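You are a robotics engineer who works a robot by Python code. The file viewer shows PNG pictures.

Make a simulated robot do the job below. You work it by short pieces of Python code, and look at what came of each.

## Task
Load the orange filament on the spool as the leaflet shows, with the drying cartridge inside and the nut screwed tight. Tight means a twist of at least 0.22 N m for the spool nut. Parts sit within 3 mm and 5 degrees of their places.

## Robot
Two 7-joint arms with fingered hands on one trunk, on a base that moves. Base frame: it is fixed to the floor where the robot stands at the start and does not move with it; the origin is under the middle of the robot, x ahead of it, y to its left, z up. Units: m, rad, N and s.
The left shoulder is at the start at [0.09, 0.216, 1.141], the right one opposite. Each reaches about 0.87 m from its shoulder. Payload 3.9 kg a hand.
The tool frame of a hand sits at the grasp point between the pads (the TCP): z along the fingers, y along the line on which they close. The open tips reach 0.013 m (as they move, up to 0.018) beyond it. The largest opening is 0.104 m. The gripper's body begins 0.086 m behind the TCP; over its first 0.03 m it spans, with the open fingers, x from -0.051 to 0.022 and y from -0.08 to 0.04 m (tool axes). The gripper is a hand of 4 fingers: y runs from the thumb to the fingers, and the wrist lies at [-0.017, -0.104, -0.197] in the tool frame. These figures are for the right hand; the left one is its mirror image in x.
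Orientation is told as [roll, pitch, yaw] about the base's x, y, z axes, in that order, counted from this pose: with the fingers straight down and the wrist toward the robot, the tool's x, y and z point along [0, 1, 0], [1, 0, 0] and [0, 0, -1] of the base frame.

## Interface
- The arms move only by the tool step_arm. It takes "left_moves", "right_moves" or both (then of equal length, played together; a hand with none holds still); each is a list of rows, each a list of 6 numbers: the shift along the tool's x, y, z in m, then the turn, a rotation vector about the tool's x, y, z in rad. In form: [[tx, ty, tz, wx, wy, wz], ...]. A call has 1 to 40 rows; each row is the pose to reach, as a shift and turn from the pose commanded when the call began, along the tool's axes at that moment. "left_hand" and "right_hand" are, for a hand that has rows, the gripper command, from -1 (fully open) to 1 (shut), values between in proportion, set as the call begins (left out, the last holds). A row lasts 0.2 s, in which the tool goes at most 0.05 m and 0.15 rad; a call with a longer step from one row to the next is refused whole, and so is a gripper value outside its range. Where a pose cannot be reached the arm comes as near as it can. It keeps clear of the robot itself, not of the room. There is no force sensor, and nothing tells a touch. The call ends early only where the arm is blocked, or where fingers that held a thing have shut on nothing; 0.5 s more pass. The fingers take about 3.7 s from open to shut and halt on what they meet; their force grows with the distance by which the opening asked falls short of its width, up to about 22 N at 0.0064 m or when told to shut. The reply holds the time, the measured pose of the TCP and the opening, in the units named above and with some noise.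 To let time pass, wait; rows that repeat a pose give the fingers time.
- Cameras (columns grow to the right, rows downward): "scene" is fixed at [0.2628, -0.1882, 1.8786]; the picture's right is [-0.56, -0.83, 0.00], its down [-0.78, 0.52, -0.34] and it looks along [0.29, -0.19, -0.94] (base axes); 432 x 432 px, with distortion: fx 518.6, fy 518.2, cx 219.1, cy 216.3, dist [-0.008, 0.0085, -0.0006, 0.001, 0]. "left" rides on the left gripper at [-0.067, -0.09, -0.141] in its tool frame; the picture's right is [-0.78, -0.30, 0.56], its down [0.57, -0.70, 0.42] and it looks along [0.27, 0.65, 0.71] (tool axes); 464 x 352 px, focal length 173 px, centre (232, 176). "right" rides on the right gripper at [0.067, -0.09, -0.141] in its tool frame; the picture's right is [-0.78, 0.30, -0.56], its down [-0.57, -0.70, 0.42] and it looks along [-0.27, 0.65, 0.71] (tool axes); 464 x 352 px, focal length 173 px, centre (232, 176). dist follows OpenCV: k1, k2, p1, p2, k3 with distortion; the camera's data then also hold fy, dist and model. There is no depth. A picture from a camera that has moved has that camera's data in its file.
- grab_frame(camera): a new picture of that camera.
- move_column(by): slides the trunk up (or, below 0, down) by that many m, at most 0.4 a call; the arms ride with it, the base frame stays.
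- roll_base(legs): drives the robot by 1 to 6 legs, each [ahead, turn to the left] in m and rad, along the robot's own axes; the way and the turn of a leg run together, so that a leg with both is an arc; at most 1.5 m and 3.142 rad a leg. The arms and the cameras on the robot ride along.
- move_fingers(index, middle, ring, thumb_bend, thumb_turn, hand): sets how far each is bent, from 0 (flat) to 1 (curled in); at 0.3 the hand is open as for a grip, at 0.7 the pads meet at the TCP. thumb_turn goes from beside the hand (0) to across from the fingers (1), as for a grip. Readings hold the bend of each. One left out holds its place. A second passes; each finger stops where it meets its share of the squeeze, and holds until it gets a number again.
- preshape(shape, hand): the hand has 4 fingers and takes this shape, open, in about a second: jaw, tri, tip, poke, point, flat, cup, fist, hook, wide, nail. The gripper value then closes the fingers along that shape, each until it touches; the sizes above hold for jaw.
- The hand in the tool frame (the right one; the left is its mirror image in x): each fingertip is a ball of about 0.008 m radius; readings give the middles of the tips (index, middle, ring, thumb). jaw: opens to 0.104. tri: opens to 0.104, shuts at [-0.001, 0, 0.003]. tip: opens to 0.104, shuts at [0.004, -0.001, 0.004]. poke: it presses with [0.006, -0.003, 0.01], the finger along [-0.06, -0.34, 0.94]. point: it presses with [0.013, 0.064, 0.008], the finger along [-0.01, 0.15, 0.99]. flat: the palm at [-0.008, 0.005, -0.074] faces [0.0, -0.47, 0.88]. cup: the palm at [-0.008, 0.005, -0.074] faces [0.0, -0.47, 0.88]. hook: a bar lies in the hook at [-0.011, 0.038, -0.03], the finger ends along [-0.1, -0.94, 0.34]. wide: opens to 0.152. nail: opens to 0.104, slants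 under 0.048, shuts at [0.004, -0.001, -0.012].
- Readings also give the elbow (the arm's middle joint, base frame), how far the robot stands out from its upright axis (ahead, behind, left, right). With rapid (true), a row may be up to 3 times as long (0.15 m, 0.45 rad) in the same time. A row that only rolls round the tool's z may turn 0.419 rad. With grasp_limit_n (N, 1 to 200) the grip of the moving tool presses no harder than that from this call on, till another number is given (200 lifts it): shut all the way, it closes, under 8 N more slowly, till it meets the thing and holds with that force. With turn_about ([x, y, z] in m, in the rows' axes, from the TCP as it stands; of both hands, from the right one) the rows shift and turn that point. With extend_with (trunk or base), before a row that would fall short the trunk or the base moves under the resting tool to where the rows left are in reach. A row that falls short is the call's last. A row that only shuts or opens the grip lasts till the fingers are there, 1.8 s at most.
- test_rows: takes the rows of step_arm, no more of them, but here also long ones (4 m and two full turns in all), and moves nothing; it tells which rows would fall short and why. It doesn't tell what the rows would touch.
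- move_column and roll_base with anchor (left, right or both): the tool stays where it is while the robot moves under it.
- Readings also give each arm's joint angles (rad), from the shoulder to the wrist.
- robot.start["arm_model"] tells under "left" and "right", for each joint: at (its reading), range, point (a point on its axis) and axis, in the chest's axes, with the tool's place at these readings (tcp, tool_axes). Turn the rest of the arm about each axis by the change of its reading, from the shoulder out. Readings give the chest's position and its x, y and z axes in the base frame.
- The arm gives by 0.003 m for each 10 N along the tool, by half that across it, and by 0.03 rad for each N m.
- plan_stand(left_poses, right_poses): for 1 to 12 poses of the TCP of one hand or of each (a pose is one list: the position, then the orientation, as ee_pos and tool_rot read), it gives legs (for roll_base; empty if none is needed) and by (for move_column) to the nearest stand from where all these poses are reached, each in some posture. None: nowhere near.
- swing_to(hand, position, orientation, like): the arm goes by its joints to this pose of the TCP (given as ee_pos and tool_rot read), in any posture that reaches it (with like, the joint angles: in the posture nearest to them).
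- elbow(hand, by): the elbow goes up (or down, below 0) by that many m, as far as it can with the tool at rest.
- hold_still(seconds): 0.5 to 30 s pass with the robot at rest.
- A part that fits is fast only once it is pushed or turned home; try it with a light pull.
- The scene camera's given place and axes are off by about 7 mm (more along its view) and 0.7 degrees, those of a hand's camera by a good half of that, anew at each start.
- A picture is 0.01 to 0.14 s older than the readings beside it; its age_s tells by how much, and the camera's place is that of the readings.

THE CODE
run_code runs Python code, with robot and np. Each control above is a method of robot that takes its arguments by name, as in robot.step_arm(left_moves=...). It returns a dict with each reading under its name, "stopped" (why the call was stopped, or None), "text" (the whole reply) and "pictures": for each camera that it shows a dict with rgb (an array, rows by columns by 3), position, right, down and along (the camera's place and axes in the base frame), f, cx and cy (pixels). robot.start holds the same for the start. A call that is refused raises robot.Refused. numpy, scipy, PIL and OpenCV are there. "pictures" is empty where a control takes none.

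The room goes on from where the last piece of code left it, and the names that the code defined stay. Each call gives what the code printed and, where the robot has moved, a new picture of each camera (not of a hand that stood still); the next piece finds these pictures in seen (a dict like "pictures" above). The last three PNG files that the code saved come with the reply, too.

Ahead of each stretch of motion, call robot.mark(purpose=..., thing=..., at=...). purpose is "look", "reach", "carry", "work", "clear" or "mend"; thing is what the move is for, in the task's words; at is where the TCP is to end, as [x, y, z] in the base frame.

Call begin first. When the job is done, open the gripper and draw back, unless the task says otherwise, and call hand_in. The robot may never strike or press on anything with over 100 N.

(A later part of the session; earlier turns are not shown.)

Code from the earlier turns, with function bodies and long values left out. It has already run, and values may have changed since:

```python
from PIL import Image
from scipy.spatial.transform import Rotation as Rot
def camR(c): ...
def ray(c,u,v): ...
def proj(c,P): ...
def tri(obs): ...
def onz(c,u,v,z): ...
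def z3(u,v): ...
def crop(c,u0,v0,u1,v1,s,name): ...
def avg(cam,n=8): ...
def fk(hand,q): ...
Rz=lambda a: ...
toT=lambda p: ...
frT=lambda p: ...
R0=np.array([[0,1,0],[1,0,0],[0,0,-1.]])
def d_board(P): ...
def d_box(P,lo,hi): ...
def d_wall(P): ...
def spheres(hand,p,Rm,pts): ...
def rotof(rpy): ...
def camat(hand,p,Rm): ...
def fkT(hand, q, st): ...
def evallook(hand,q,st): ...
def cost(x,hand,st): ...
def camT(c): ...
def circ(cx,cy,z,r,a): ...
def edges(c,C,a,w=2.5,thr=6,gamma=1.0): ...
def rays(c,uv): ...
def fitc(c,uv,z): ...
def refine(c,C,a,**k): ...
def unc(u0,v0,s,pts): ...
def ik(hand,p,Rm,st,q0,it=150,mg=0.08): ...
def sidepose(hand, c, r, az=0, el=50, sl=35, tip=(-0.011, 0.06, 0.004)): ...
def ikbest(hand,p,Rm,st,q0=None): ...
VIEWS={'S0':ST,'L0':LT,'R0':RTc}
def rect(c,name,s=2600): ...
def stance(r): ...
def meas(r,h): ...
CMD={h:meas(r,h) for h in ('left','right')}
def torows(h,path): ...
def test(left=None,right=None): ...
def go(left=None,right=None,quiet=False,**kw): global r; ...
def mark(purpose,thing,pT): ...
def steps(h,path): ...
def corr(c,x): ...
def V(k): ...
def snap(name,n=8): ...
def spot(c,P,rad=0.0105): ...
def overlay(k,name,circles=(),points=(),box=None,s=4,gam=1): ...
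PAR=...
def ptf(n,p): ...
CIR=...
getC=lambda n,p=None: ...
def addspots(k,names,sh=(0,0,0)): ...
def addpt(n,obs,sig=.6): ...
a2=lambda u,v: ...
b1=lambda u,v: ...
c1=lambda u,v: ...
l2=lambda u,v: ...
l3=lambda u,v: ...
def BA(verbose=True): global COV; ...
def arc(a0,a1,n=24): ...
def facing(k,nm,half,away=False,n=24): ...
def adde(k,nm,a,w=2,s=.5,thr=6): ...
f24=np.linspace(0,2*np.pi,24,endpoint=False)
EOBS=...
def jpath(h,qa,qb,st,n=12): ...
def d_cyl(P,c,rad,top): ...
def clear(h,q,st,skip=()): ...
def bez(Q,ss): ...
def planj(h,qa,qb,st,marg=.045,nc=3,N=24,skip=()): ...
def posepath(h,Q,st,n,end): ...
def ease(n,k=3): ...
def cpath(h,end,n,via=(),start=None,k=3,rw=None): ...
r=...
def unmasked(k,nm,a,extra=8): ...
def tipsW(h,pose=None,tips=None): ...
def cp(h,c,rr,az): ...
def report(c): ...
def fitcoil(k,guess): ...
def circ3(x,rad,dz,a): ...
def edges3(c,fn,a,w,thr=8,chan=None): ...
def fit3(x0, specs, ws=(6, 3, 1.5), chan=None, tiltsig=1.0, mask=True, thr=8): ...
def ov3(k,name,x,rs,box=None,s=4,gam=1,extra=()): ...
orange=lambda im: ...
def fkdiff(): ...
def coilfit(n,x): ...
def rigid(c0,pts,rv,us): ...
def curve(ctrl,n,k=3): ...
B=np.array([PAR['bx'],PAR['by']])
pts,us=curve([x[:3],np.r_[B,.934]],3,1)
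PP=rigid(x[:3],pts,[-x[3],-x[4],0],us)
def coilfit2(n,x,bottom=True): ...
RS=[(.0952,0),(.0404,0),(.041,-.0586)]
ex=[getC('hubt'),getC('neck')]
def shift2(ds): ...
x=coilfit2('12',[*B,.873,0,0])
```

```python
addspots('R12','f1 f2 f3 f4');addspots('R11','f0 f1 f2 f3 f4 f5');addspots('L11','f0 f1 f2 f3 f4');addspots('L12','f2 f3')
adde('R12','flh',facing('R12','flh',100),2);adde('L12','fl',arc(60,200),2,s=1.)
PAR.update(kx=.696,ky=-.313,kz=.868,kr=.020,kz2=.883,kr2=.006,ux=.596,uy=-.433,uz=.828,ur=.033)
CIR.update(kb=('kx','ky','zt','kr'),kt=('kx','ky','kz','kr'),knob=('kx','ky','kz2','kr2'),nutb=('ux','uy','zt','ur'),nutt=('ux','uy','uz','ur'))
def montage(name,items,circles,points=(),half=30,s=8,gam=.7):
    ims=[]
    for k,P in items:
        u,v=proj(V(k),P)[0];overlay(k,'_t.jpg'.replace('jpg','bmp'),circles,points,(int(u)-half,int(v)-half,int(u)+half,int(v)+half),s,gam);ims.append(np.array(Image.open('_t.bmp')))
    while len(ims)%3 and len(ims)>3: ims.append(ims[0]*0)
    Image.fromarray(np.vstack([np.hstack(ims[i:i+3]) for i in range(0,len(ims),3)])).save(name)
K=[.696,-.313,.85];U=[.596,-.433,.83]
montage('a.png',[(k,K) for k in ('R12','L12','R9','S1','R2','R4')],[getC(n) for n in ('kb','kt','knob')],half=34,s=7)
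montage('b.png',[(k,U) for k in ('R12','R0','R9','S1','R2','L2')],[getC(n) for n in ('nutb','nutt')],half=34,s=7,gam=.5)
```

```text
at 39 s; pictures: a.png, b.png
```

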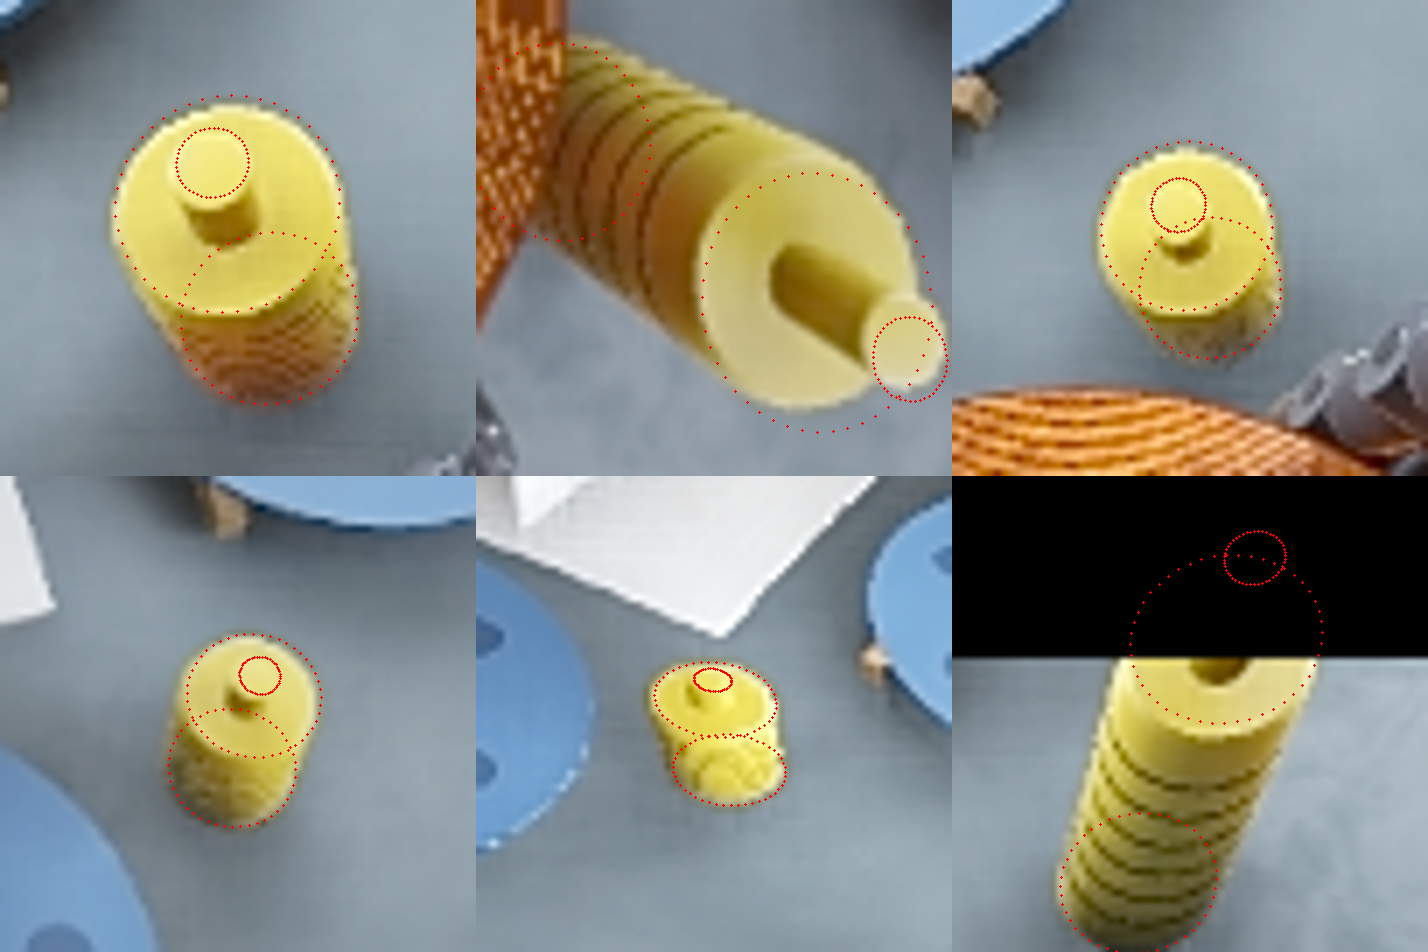

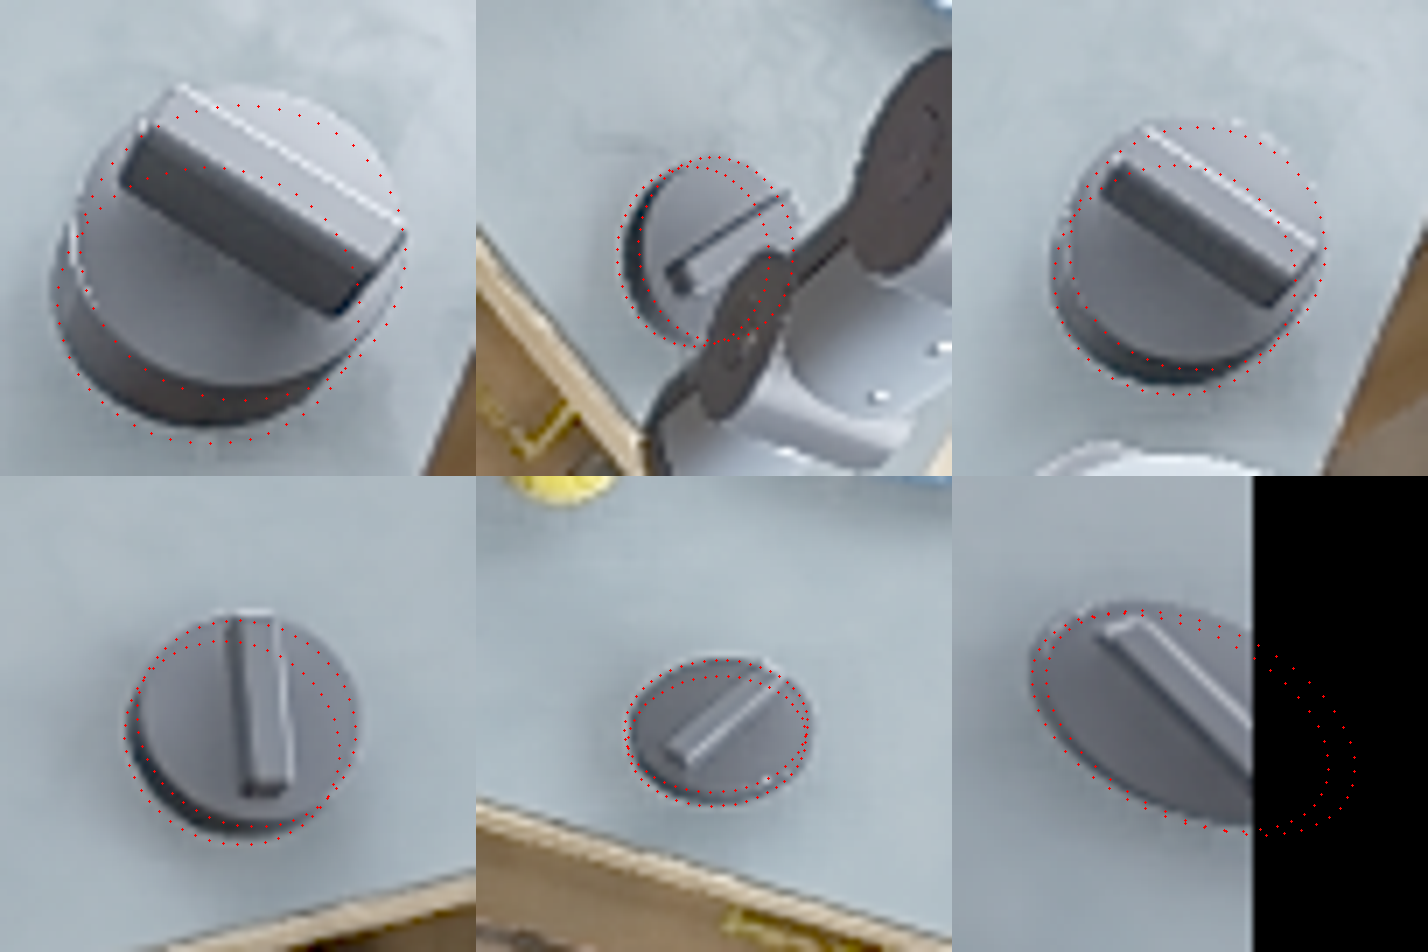

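```python
PAR.update(kx=.697,ky=-.311,kz=.867,kz2=.882,kr2=.007,ux=.597,uy=-.435,uz=.829)
n0=len(EOBS)
for w in (2.2,1.3):
    del EOBS[n0:]
    for k in ('R12','L12','R9','S1','R2','L2'): adde(k,'kt',facing(k,'kt',85,True,16),w)
    for k in ('R4','S1','R2','R0','R12'): adde(k,'kb',facing(k,'kb',80,n=12),w)
    adde('R12','kt',facing('R12','kt',50,n=10),w);adde('L12','kt',facing('L12','kt',50,n=10),w);adde('R4','kt',facing('R4','kt',50,n=10),w)
    adde('L12','knob',f24[::2],w);adde('R12','knob',facing('R12','knob',70,n=8),w)
    for k in ('R12','R9','S1','R0','R4'): adde(k,'nutb',facing(k,'nutb',75,n=14),w)
    for k in ('R12','R9','S1','R2'): adde(k,'nutt',facing(k,'nutt',75,True,n=14),w)
    for k in ('R12','R9'): adde(k,'nutt',facing(k,'nutt',50,n=10),w)
    BA(False)
def mpx(k,P,u,v,half=34,s=7):
    a,b=proj(Vold[k],P)[0];return unc(int(a)-half,int(b)-half,s,[(u%(2*half*s),v%(2*half*s))])[0]
def bar(cx,cy,z,ang,L=.058,W=.012,H=.016):
    return np.array([Rz(ang)@[a*L/2,b*W/2,c*H]+[cx,cy,z] for a in (-1,1) for b in (-1,1) for c in (0,1)])
montage('a.png',[(k,K) for k in ('R12','L12','R9','S1','R2','R4')],[getC(n) for n in ('kb','kt','knob')],half=34,s=7)
montage('b.png',[(k,U) for k in ('R12','R0','R9','S1','R2','L2')],[getC(n) for n in ('nutb','nutt')],bar(PAR['ux'],PAR['uy'],PAR['uz'],np.radians(-14)),half=34,s=7,gam=.5)
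Vold={k:V(k) for k in VIEWS}
```

```text
bx=0.6450(0.5) by=-0.1736(0.3) bz=0.8147(0.8) ba=-0.5132(1.6) sr=0.0700(0.1) fx=0.8542(0.5) fy=-0.4016(0.3) fz=0.8310(0.9) fa=-0.5140(1.4) R=0.1000(0.1) zt=0.8099(0.9) fh=0.0259(0.1) nz=0.8888(0.8) rb=0.0210(0.1) cx=0.6399(0.6) cy=0.1042(0.4) cz=0.8681(0.9) cri=0.0404(0.2) cro=0.0951(0.2) hr=0.0398(0.1) hz=0.8731(0.9) nr=0.0250(1000.0) kx=0.6961(0.5) ky=-0.3120(0.3) kz=0.8663(0.9) kr=0.0198(0.1) kz2=0.8822(0.9) kr2=0.0068(0.1) ux=0.5978(0.5) uy=-0.4351(0.4) uz=0.8287(0.9) ur=0.0333(0.1)
{'S': array([ 0.0022, -0.0001,  0.0082,  0.0024, -0.0014,  0.0033]), 'L': array([ 0.0018,  0.0041,  0.0019,  0.0089, -0.0054, -0.0006]), 'R': array([-0.0014,  0.0007, -0.0068, -0.0106,  0.0021,  0.0027])}
{'S1': 0.2, 'R0': 0.26, 'R1': 0.23, 'R2': 0.26, 'L1': 0.26, 'L2': 0.29, 'L0': 0.31, 'L3': 0.52, 'R4': 0.25, 'L4': 0.41, 'R9': 0.42, 'L9': 0.09, 'R5': 0.56, 'R7': 0.31, 'R12': 0.48, 'R11': 0.07, 'L11': 0.07, 'L12': 0.37}
[]
bx=0.6449(0.5) by=-0.1736(0.3) bz=0.8147(0.8) ba=-0.5132(1.6) sr=0.0700(0.1) fx=0.8542(0.5) fy=-0.4016(0.3) fz=0.8310(0.9) fa=-0.5140(1.4) R=0.1000(0.1) zt=0.8100(0.9) fh=0.0259(0.1) nz=0.8888(0.8) rb=0.0210(0.1) cx=0.6399(0.6) cy=0.1043(0.4) cz=0.8682(0.9) cri=0.0404(0.2) cro=0.0951(0.2) hr=0.0398(0.1) hz=0.8732(0.9) nr=0.0250(1000.0) kx=0.6961(0.5) ky=-0.3120(0.3) kz=0.8662(0.9) kr=0.0198(0.1) kz2=0.8821(0.9) kr2=0.0068(0.1) ux=0.5979(0.5) uy=-0.4352(0.4) uz=0.8287(0.9) ur=0.0334(0.1)
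{'S': array([ 0.0019, -0.0005,  0.0081,  0.0027, -0.0016,  0.0034]), 'L': array([ 0.0018,  0.0041,  0.0018,  0.0089, -0.0054, -0.0005]), 'R': array([-0.0014,  0.0007, -0.0069, -0.0105,  0.0021,  0.0026])}
{'S1': 0.21, 'R0': 0.27, 'R1': 0.23, 'R2': 0.26, 'L1': 0.26, 'L2': 0.29, 'L0': 0.31, 'L3': 0.52, 'R4': 0.24, 'L4': 0.4, 'R9': 0.29, 'L9': 0.09, 'R5': 0.56, 'R7': 0.31, 'R12': 0.3, 'R11': 0.07, 'L11': 0.07, 'L12': 0.33}
[]
at 39 s; pictures: a.png, b.png
```

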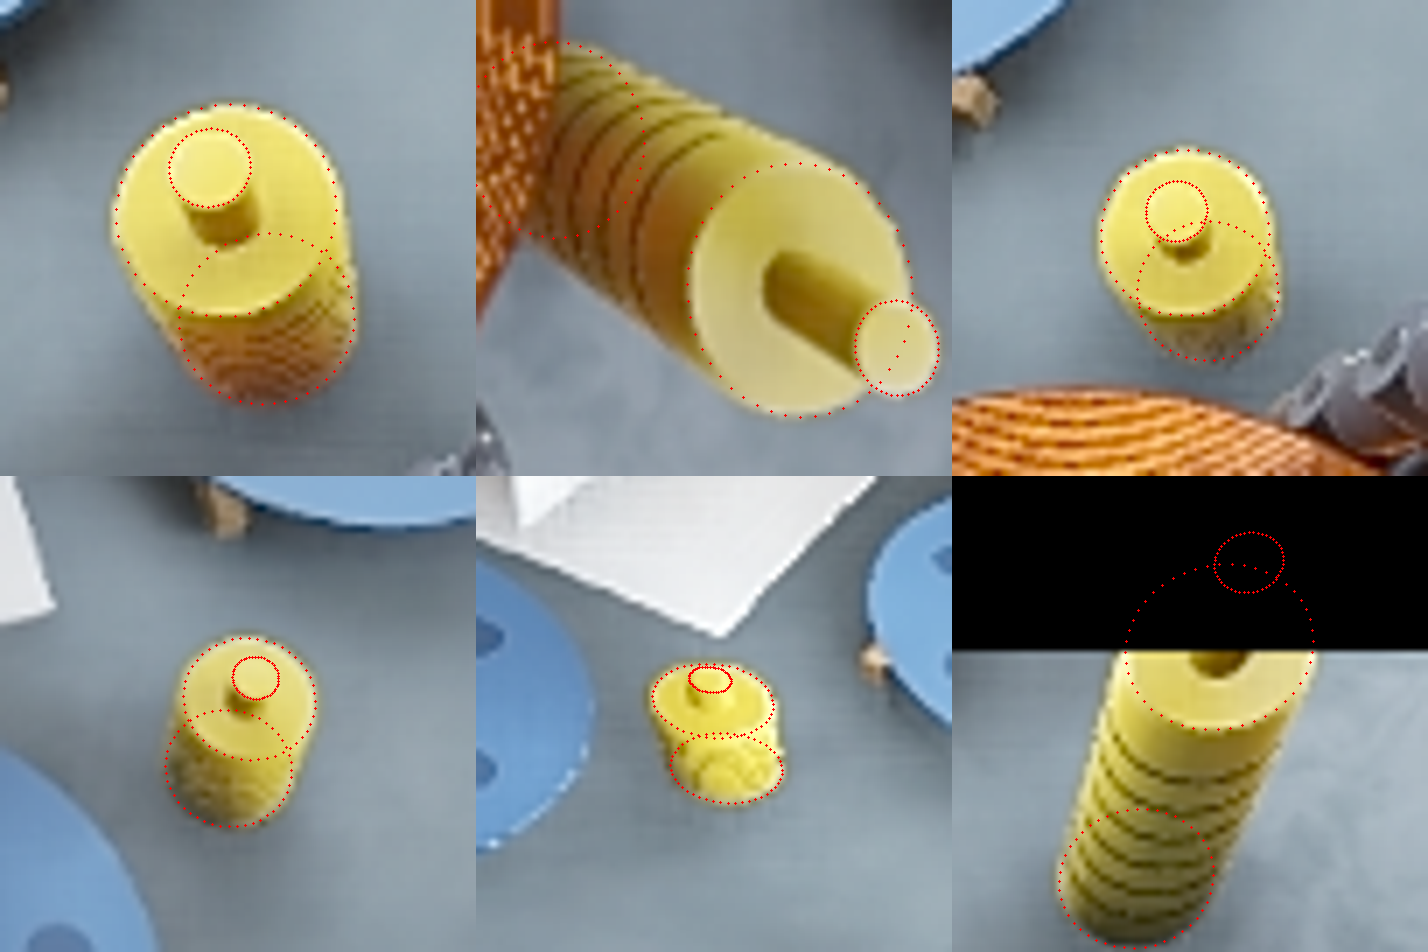

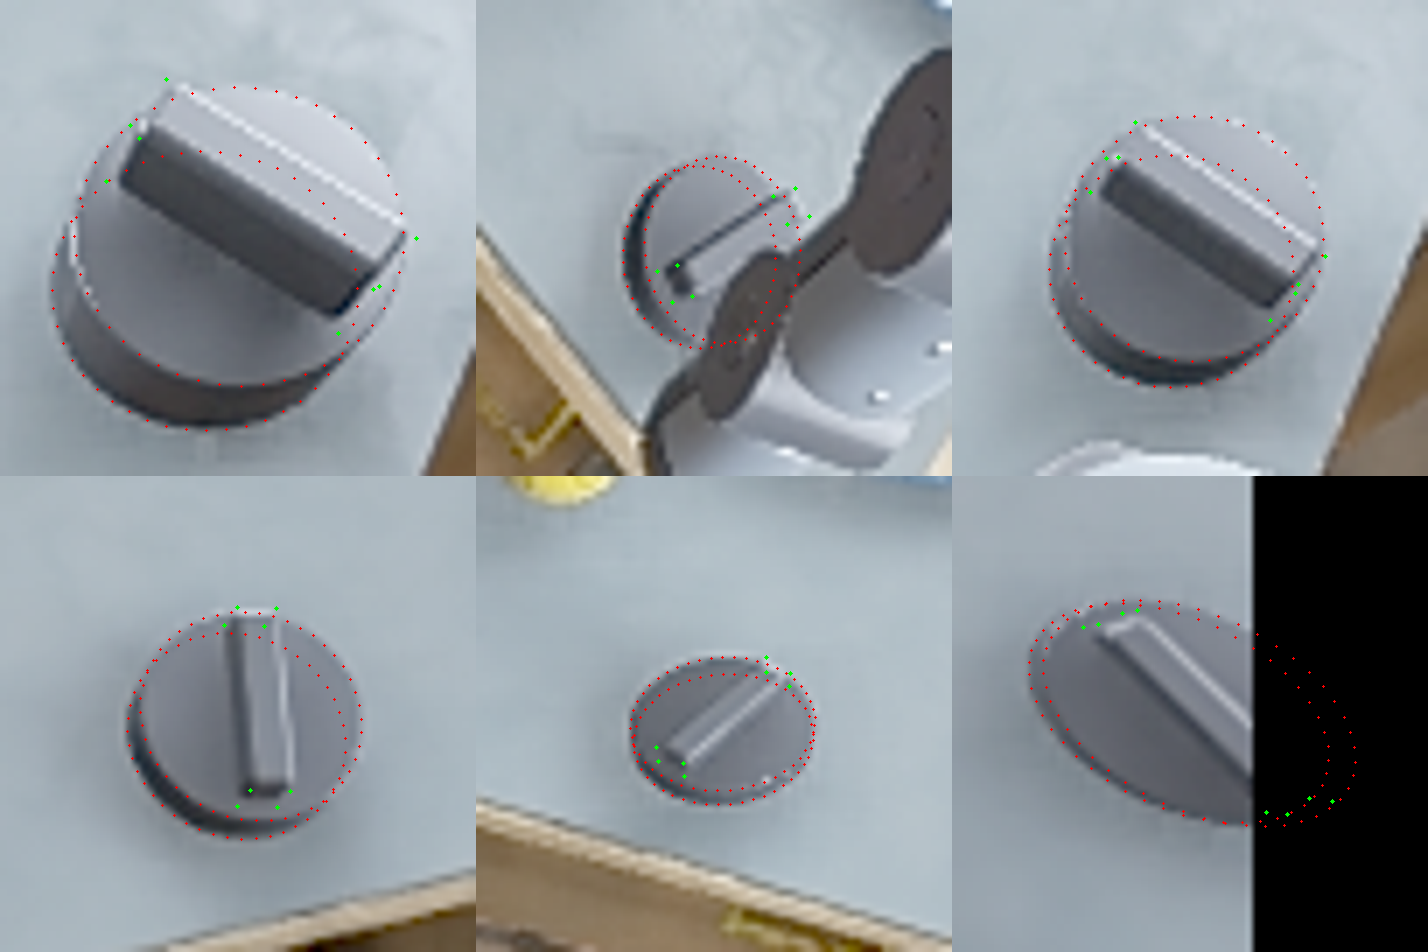

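```python
st=stance(r);B=np.array([PAR['bx'],PAR['by']])
def down(yaw,tilt=0): return Rz(np.radians(yaw))@Rot.from_rotvec([0,-np.radians(tilt),0]).as_matrix()@R0
for nm,P in (('cart',[PAR['kx'],PAR['ky'],.88]),('over',[*B,.975]),('nut',[*B,.905])):
    q=np.array(r['right_joint angles'])
    for yaw in range(-120,181,30):
        q,e=ikbest('right',np.array(P),down(yaw),st,q);C,rr=spheres('right',*fkT('right',q,st));print(nm,yaw,q.round(2),round(e,4),(d_board(C)-rr).min().round(3))
```

```text
cart -120 [ 0.88  0.36 -1.28  1.28  0.88 -1.93  2.98] 0.0002 -0.006
cart -90 [ 0.31 -0.06 -0.58  1.27 -0.47 -1.82  1.95] 0.0001 0.026
cart -60 [ 0.19  0.12 -0.7   1.52 -0.43 -1.58  1.57] 0.0 0.073
cart -30 [ 0.18  0.4  -0.81  1.71 -0.21 -1.3   1.25] 0.0 0.108
cart 0 [ 0.28  0.7  -0.94  1.82  0.12 -0.97  0.94] 0.0 0.097
cart 30 [ 0.35  0.8  -0.92  1.81  0.62 -0.75  0.24] 0.0 0.092
cart 60 [ 0.49  0.81 -0.89  1.7   1.25 -0.85 -0.6 ] 0.0 0.087
cart 90 [ 0.67  0.73 -0.93  1.46  1.6  -1.13 -1.25] 0.0 0.092
cart 120 [ 0.9   0.61 -1.12  1.19  1.8  -1.37 -1.75] 0.0 0.067
cart 150 [ 1.08  0.46 -1.34  0.98  1.86 -1.56 -2.2 ] 0.0001 0.024
cart 180 [ 1.18  0.35 -1.54  0.93  1.81 -1.66 -2.59] 0.0001 -0.03
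over -120 [ 1.32  0.09 -1.54  1.11  1.53 -1.99  2.98] 0.069 -0.017
over -90 [ 1.18  0.34 -1.52  1.74  1.09 -1.99  2.98] 0.011 0.058
over -60 [ 1.45  0.43 -1.83  1.97  1.02 -1.69  2.79] 0.0001 0.111
over -30 [ 0.93  0.58 -1.54  2.07  0.33 -1.72  2.04] 0.0001 0.098
over 0 [ 0.24  0.4  -1.    2.07 -0.1  -1.44  0.94] 0.0 0.094
over 30 [ 0.41  0.67 -1.04  2.15  0.34 -1.14  0.59] 0.0 0.085
over 60 [ 0.57  0.77 -1.03  2.1   0.88 -0.98 -0.01] 0.0 0.088
over 90 [ 0.8   0.79 -1.1   1.94  1.44 -1.02 -0.67] 0.0 0.097
over 120 [ 1.    0.68 -1.19  1.72  1.78 -1.24 -1.24] 0.0 0.07
over 150 [ 1.2   0.54 -1.35  1.51  1.96 -1.45 -1.72] 0.0 0.053
over 180 [ 1.37  0.39 -1.53  1.4   2.02 -1.6  -2.14] 0.0001 0.044
nut -120 [ 0.24 -0.38 -0.59  1.17 -0.56 -1.99  2.5 ] 0.0337 0.044
nut -90 [ 0.22 -0.28 -0.77  1.27 -0.59 -1.99  2.1 ] 0.0002 0.06
nut -60 [ 0.13 -0.09 -0.91  1.51 -0.6  -1.77  1.69] 0.0001 0.112
nut -30 [ 0.1   0.13 -0.98  1.73 -0.47 -1.52  1.32] 0.0 0.129
nut 0 [ 0.2   0.41 -1.05  1.9  -0.17 -1.25  1.  ] 0.0 0.127
nut 30 [ 0.33  0.61 -1.08  1.97  0.24 -0.98  0.56] 0.0 0.117
nut 60 [ 0.47  0.68 -1.06  1.94  0.8  -0.89 -0.12] 0.0 0.119
nut 90 [ 0.69  0.68 -1.12  1.79  1.36 -0.98 -0.79] 0.0 0.086
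nut 120 [ 0.9   0.57 -1.21  1.56  1.68 -1.21 -1.35] 0.0 0.037
nut 150 [ 1.09  0.43 -1.37  1.35  1.85 -1.42 -1.81] 0.0 0.008
nut 180 [ 1.24  0.28 -1.55  1.22  1.89 -1.58 -2.22] 0.0001 0.003
at 39 s; pictures: none, as the robot has not moved
```

```python
OBJ=dict(coil=(B,.096,.873),hub=(B,.026,.889),cart=((PAR['kx'],PAR['ky']),.02,.882),nut=((PAR['ux'],PAR['uy']),.034,.846))
outR=Rz(np.radians(-12))@[0,-1,0];up=np.array([0,0,1.])
KC=np.array([PAR['kx'],PAR['ky'],PAR['kz2']]);QK=down(-30)
pl,Ql=CMD['left'];pr,Qr=CMD['right']
rel=(.007,.014,.022)
PL=[(pl-outR*d,Ql) for d in rel];PR=[(pr+outR*d,Qr) for d in rel]
PL+=cpath('left',(pl-outR*.16+up*.05,Ql),15,via=[pl-outR*.08],start=PL[-1],k=2)
PR+=cpath('right',(KC+[0,0,.045],QK),15,via=[pr+outR*.05+up*.02,pr+outR*.06+up*.11,KC+[-.01,0,.09]],start=PR[-1],k=2,rw=lambda a:(a-.15)/.8)
print(steps('right',PR))
def chk(h,path,skip=(),every=1):
    q=np.array(r[h+'_joint angles']);o=[]
    for p,Q in path[::every]:
        q,e=ik(h,p,Q,st,q,mg=.02);o.append(round(float(clear(h,q,st,skip)[0].min()),3))
    print(h,o,q.round(2))
chk('right',PR);chk('right',PR,('coil','hub'));chk('left',PL)
o=test(left=PL,right=PR)
```

```text
(np.float64(0.01217532047060577), 0.11984916143347753)
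right [-0.014, -0.009, -0.001, 0.004, 0.011, 0.018, 0.017, 0.02, 0.028, 0.038, 0.045, 0.051, 0.055, 0.057, 0.057, 0.055, 0.047, 0.042] [ 0.59  0.79 -1.23  1.92  0.16 -1.39  1.67]
right [0.032, 0.029, 0.027, 0.026, 0.024, 0.021, 0.017, 0.02, 0.028, 0.038, 0.045, 0.051, 0.055, 0.057, 0.057, 0.055, 0.05, 0.046] [ 0.59  0.79 -1.23  1.92  0.16 -1.39  1.67]
left [-0.014, -0.007, 0.001, 0.007, 0.017, 0.028, 0.038, 0.043, 0.046, 0.049, 0.054, 0.059, 0.066, 0.074, 0.082, 0.085, 0.084, 0.084] [ 0.98  1.48 -1.6   2.06 -2.26  0.66 -0.42]
every row is in reach
left fingertips at the last pose, as now bent (base frame): [[0.691, -0.196, 0.902], [0.675, -0.182, 0.89], [0.653, -0.173, 0.888], [0.626, -0.237, 0.958]]
right fingertips at the last pose, as now bent (base frame): [[0.586, -0.576, 0.925], [0.571, -0.594, 0.924], [0.548, -0.602, 0.927], [0.518, -0.508, 0.925]]
at 39 s; pictures: scene
```

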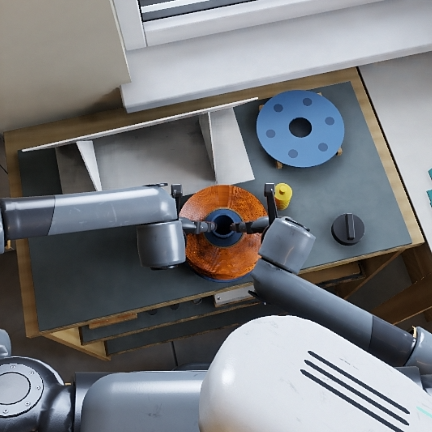

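```python
mark('reach','drying cartridge',KC);go(left=PL,right=PR)
r=robot.preshape(shape='tri',hand='right');print(r['right_fingertips'],r['right_bend'])
for k in ('S13','R13','L13'): snap(k)
PAR['gx'],PAR['gy'],PAR['gz']=B[0],B[1]+.001,.8732
ex=[getC(n) for n in ('bore','hubt','base','kt','knob')]+[[PAR['gx'],PAR['gy'],PAR['gz'],.0951]]
for k in ('gx','gy','gz'): PAR.pop(k)
overlay('S13','a.png',ex,box=(150,150,330,300),s=6);overlay('R13','b.png',ex,s=3,box=(0,30,350,330));overlay('L13','c.png',ex,s=4,box=(200,152,464,352))
```

```text
left at [0.6818 0.0286 0.9363] err mm [-0.3  0.5  1.5] rot [-0.002  0.001  0.003] w 0.08 [0.32, 0.3, 0.34, 0.49, 0.97] [0.99, 1.48, -1.616, 2.061, -2.25, 0.651, -0.421] chest 1.3467
right at [ 0.6959 -0.3111  0.9278] err mm [-0.1  0.9  0.7] rot [-0.     0.004  0.001] w 0.0763 [0.34, 0.3, 0.34, 0.54, 0.98] [0.592, 0.792, -1.229, 1.925, 0.164, -1.396, 1.674] chest 1.3467
[[0.0115, 0.0593, 0.0033], [-0.0114, 0.06, 0.0037], [-0.0303, -0.0084, -0.0489], [-0.0007, -0.06, 0.0011]] [0.3, 0.3, 0.92, 0.35, 0.97]
at 44 s; pictures: scene, right, left, a.png, b.png, c.png
```

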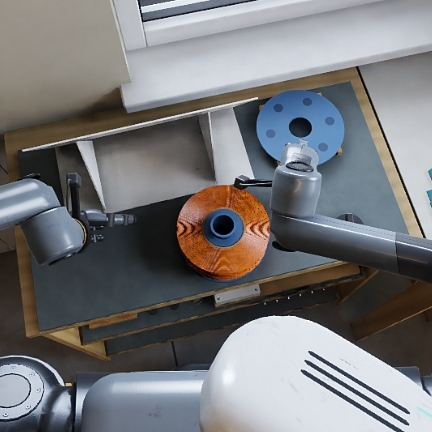

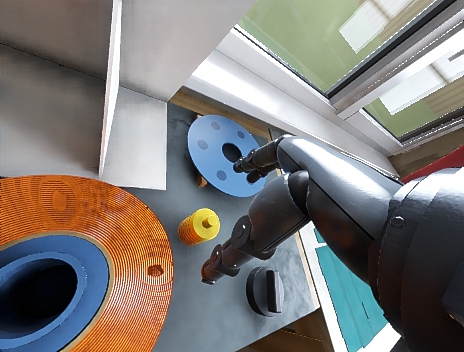

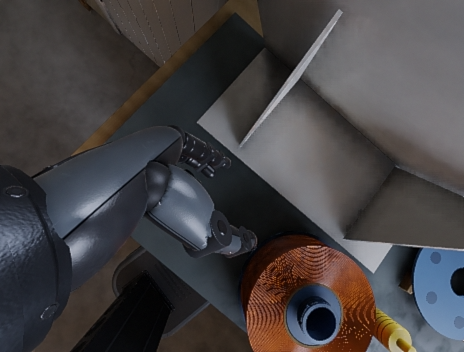

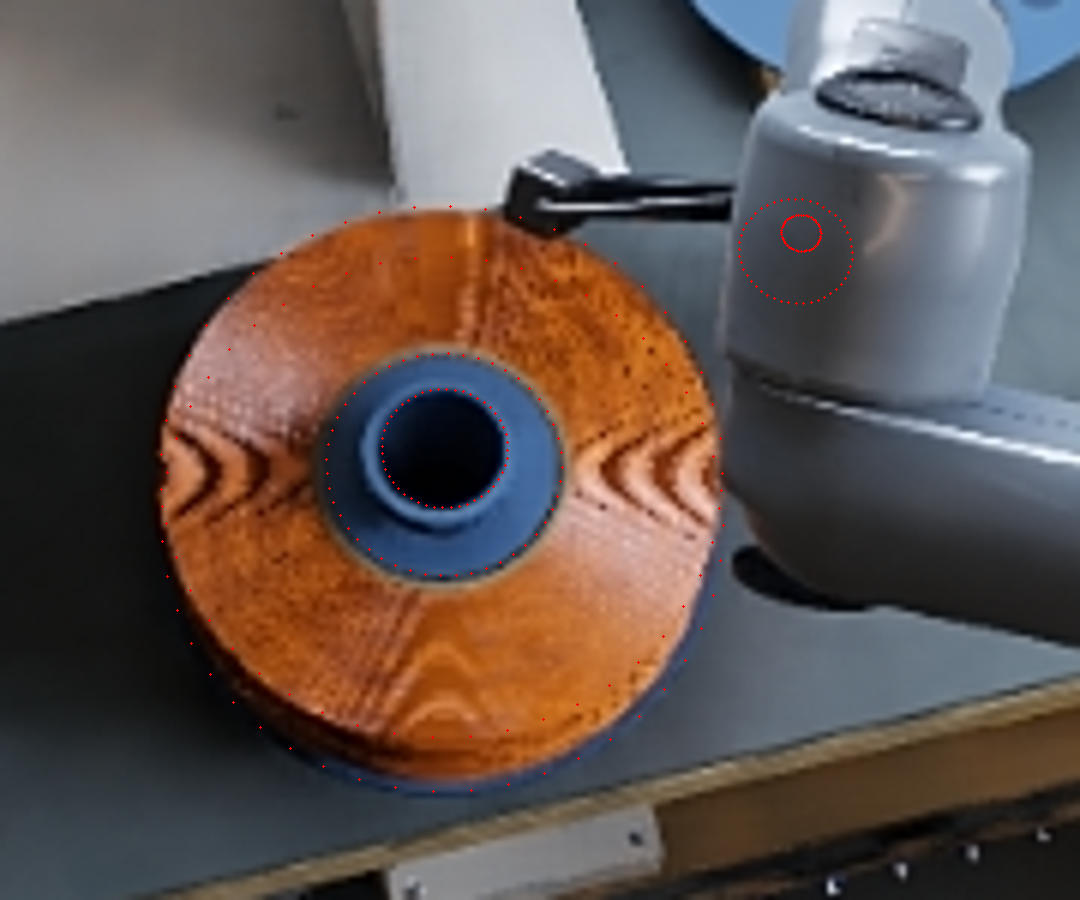

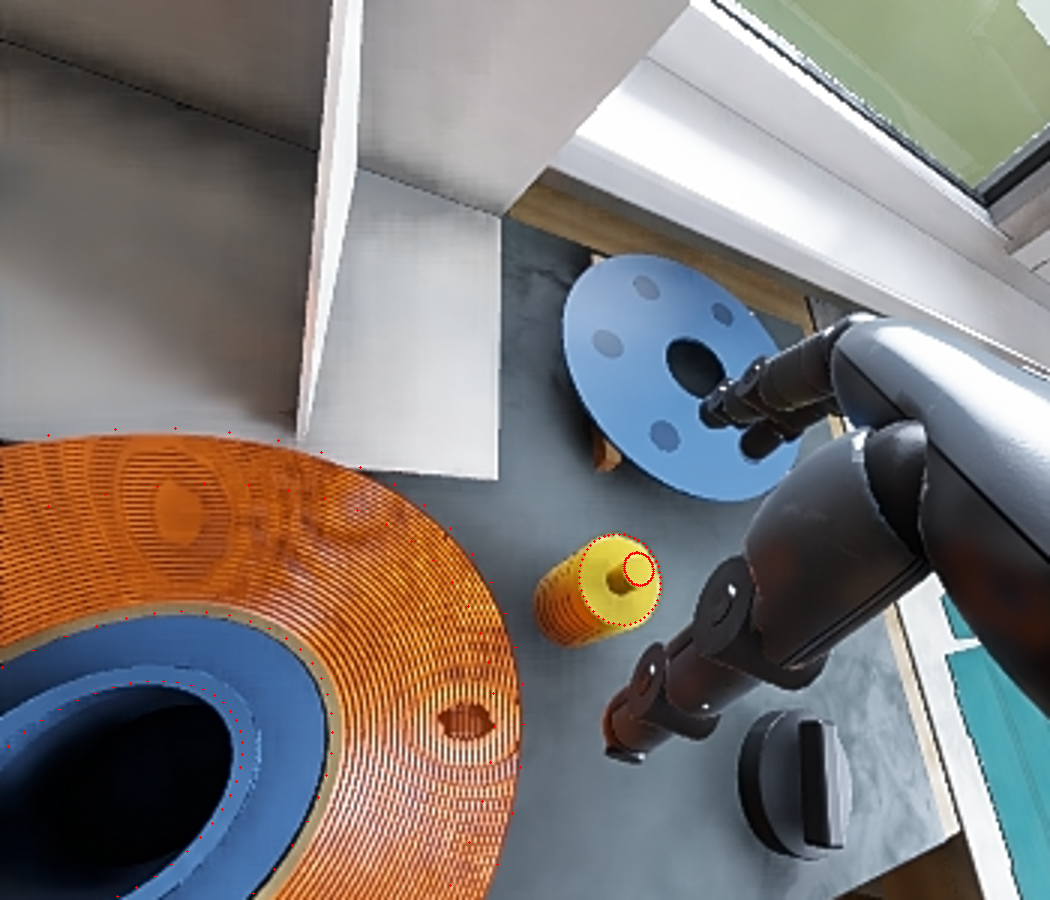

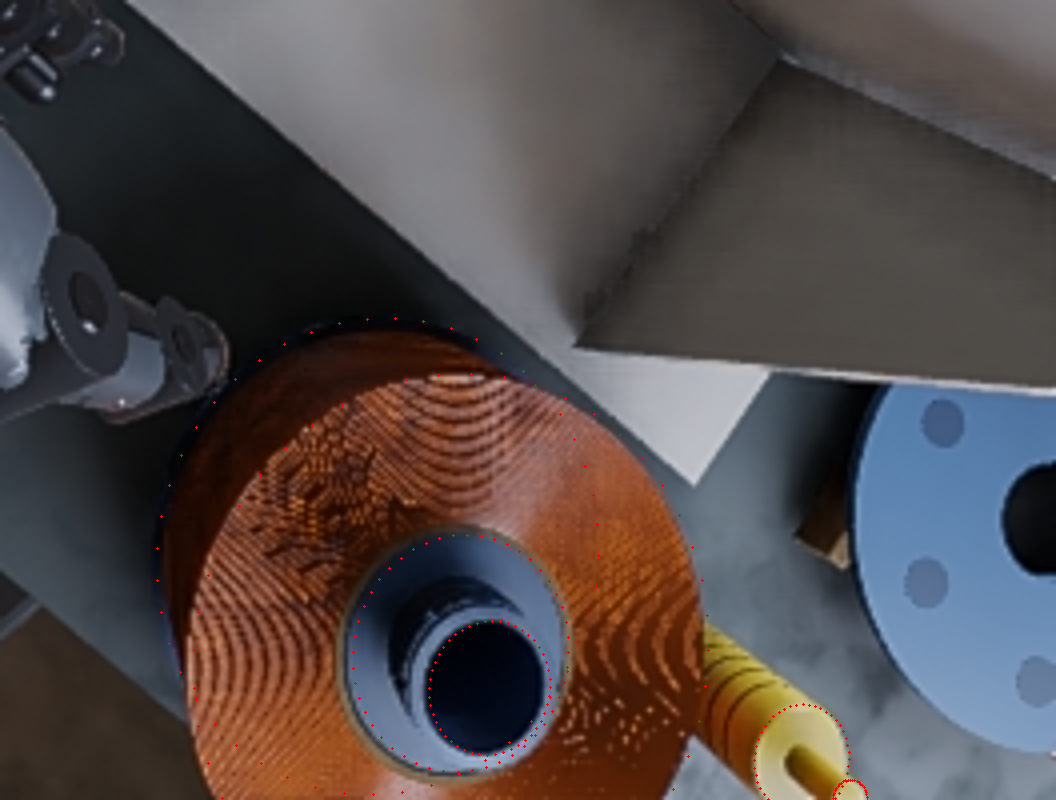

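```python
PAR.update(sx=B[0]-.0005,sy=B[1]+.001);CIR.update(bore2=('sx','sy','nz','rb'),hubt2=('sx','sy','hz','hr'),neck2=('sx','sy','nz','nr'),base2=('sx','sy','bz','R'))
addspots('R13','f0 f1 f2 f3');addspots('L13','f2 f3');adde('R13','kt',facing('R13','kt',85,True,16),1.5)
addpt('plate',[('R13',unc(0,30,3,[(498,480)])[0]),('L13',unc(200,152,4,[(694,486)])[0])])
adde('S13','bore2',facing('S13','bore2',150),1.5);adde('L13','bore2',f24,2);adde('R13','bore2',facing('R13','bore2',100),4,s=1.5);adde('R13','hubt2',f24,3,s=1.5)
BA(False);B=np.array([PAR['sx'],PAR['sy']]);KC=np.array([PAR['kx'],PAR['ky'],PAR['kz2']])
pK=KC+[0,0,-.0016]-QK@[-.0015,0,0]
go(right=cpath('right',(pK,QK),10,k=2),right_hand=0.35,grasp_limit_n=12);print(r['right_fingertips'],tipsW('right')-KC)
snap('R14');overlay('R14','a.png',[getC(n) for n in ('kt','knob')],tipsW('right'),box=(160,140,300,280),s=7,gam=.6)
```

```text
bx=0.6449(0.5) by=-0.1737(0.3) bz=0.8146(0.7) ba=-0.5132(1.6) sr=0.0700(0.1) fx=0.8541(0.5) fy=-0.4017(0.3) fz=0.8308(0.8) fa=-0.5139(1.4) R=0.1000(0.1) zt=0.8099(0.8) fh=0.0260(0.1) nz=0.8886(0.7) rb=0.0210(0.1) cx=0.6399(0.5) cy=0.1041(0.4) cz=0.8680(0.8) cri=0.0404(0.2) cro=0.0951(0.2) hr=0.0400(0.1) hz=0.8733(0.8) nr=0.0250(1000.0) kx=0.6960(0.5) ky=-0.3121(0.3) kz=0.8661(0.8) kr=0.0198(0.1) kz2=0.8820(0.8) kr2=0.0068(0.1) ux=0.5978(0.5) uy=-0.4352(0.4) uz=0.8286(0.8) ur=0.0334(0.1) sx=0.6444(0.5) sy=-0.1723(0.3)
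{'S': array([ 0.0027,  0.    ,  0.0085,  0.0023, -0.0011,  0.0032]), 'L': array([ 0.0021,  0.0042,  0.0021,  0.0089, -0.0054, -0.0004]), 'R': array([-0.0013,  0.0005, -0.0067, -0.0103,  0.0021,  0.0026])}
{'S1': 0.21, 'R0': 0.27, 'R1': 0.23, 'R2': 0.27, 'L1': 0.26, 'L2': 0.29, 'L0': 0.31, 'L3': 0.51, 'R4': 0.24, 'L4': 0.41, 'R9': 0.29, 'L9': 0.08, 'R5': 0.56, 'R7': 0.31, 'R12': 0.3, 'R11': 0.07, 'L11': 0.06, 'L12': 0.33, 'R13': 0.51, 'L13': 0.11, 'S13': 0.11}
[]
right at [ 0.6967 -0.3098  0.8809] err mm [-0.   1.   0.5] rot [ 0.001  0.004 -0.003] w 0.0339 [0.57, 0.57, 0.95, 0.57, 1.0] [0.569, 0.737, -1.283, 1.791, 0.101, -1.302, 1.716] chest 1.3471
[[0.01, 0.0244, 0.0045], [-0.0112, 0.0245, 0.0043], [-0.0296, -0.0071, -0.0536], [-0.0002, -0.0254, 0.0034]] [[ 0.0268 -0.0013 -0.0057]
 [ 0.0162 -0.0197 -0.0055]
 [-0.0201 -0.0198  0.0526]
 [-0.0213  0.0149 -0.0044]]
at 49 s; pictures: scene, right, a.png
```

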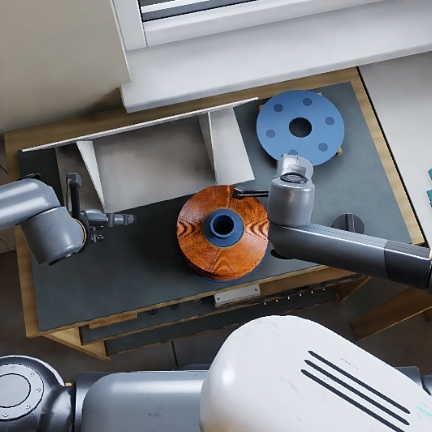

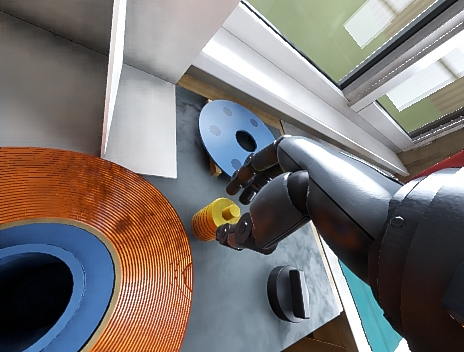

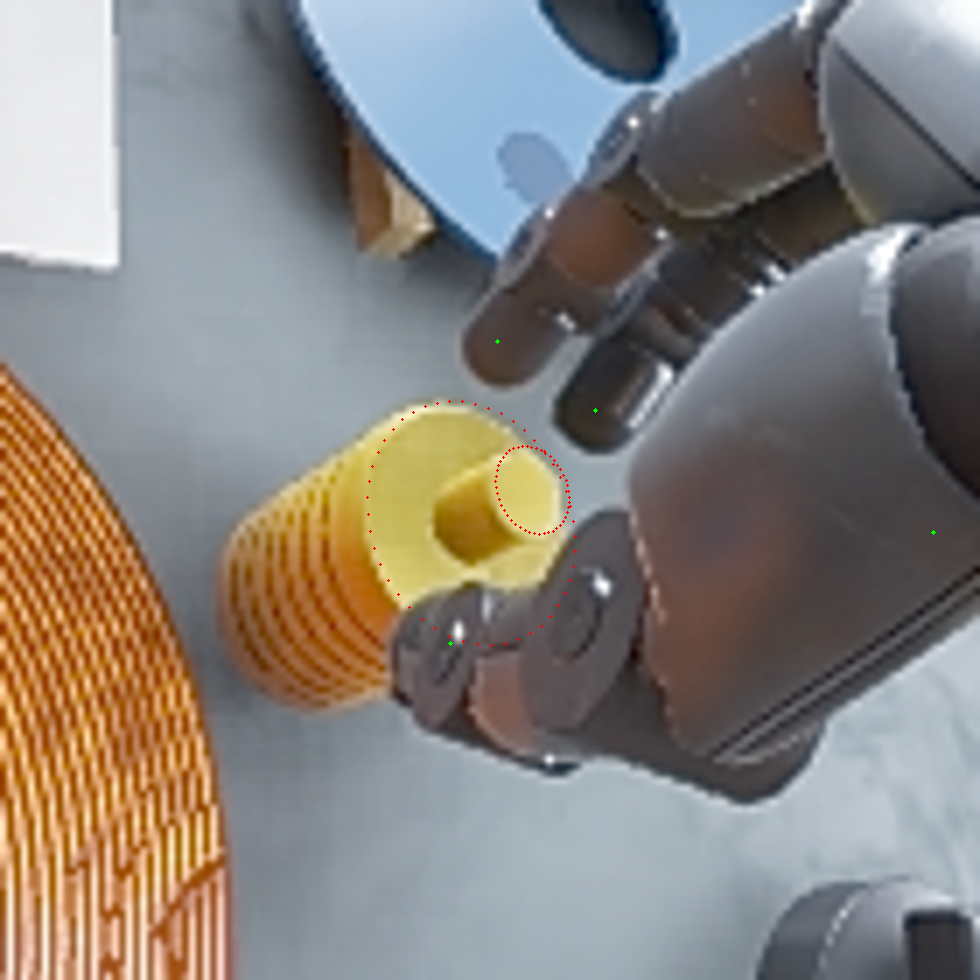

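```python
go(right=[CMD['right']],right_hand=1.0,grasp_limit_n=10);print(r['right_fingertips'],tipsW('right')-KC)
snap('R15');snap('L15');overlay('R15','a.png',[getC(n) for n in ('kt','knob','kb')],tipsW('right'),box=(170,160,280,270),s=8,gam=.6)
```

```text
right at [ 0.6967 -0.31    0.8808] err mm [-0.   0.8  0.4] rot [ 0.003  0.003 -0.003] w 0.0057 [0.68, 0.69, 0.99, 0.67, 1.0] [0.569, 0.737, -1.283, 1.791, 0.101, -1.302, 1.716] chest 1.3471
[[0.0077, 0.0092, 0.0036], [-0.0112, 0.0083, 0.0043], [-0.0304, -0.0068, -0.0586], [0.0005, -0.012, 0.0022]] [[ 0.0125  0.0041 -0.0048]
 [ 0.0022 -0.0117 -0.0055]
 [-0.0203 -0.0209  0.0574]
 [-0.0094  0.0086 -0.0033]]
at 50 s; pictures: scene, right, a.png
```

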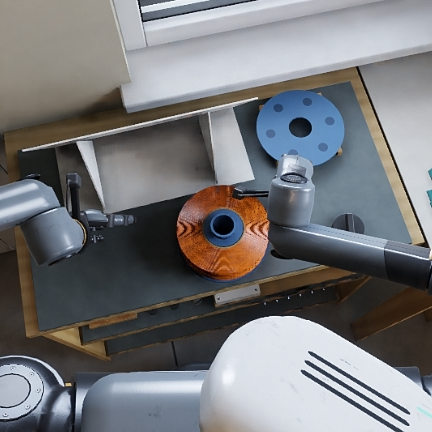

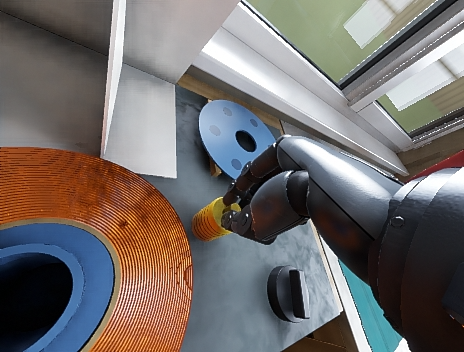

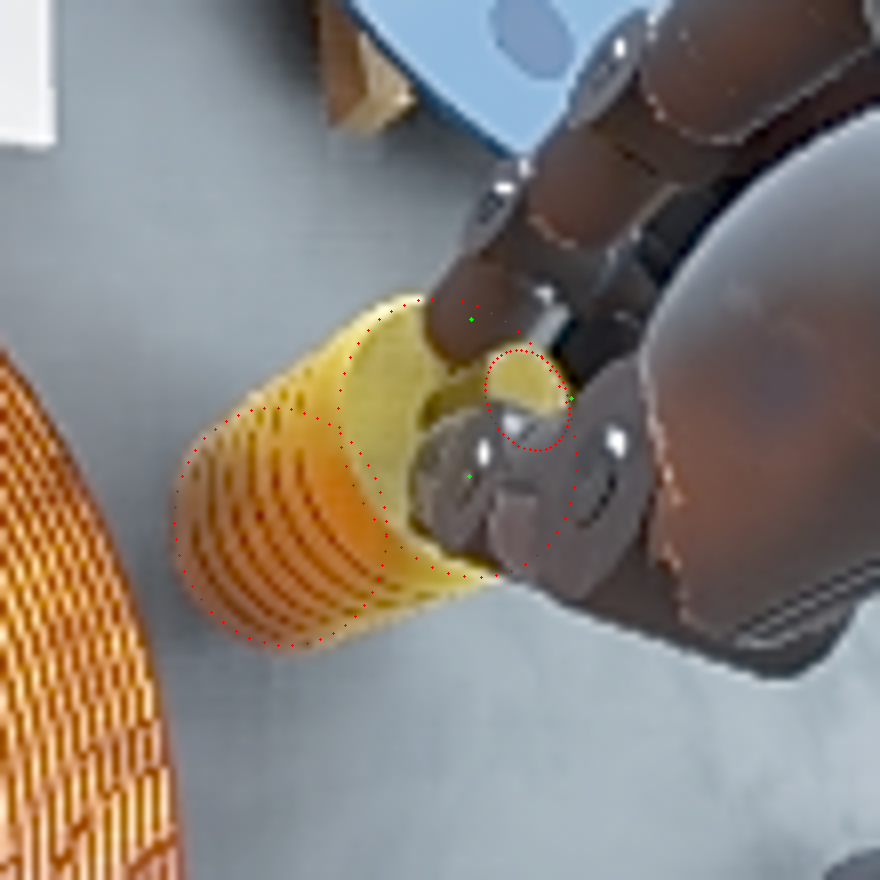

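```python
mark('carry','drying cartridge',[*B,.895])
p,Q=CMD['right'];go(right=[(p+up*z,Q) for z in (.003,.008,.014)]);print(r['right_fingertips'])
snap('R16');snap('L16')
KS=[(.0068,0),(.0198,-.0159),(.0198,-.0721)]
xk=np.r_[KC+up*.014,0,0]
ov3('R16','a.png',xk,KS,(170,160,280,270),8,.6);ov3('L16','b.png',xk,KS,(350,272,460,352),8,.6)
```

```text
right at [ 0.6966 -0.3108  0.8953] err mm [-0.2 -0.   0.9] rot [ 0.003  0.003 -0.003] w 0.0058 [0.68, 0.69, 1.0, 0.67, 1.0] [0.572, 0.754, -1.262, 1.834, 0.119, -1.332, 1.7] chest 1.3471
[[0.0077, 0.0092, 0.0036], [-0.0112, 0.0083, 0.0043], [-0.0298, -0.005, -0.0637], [0.0005, -0.012, 0.0022]]
at 52 s; pictures: scene, right, a.png, b.png
```

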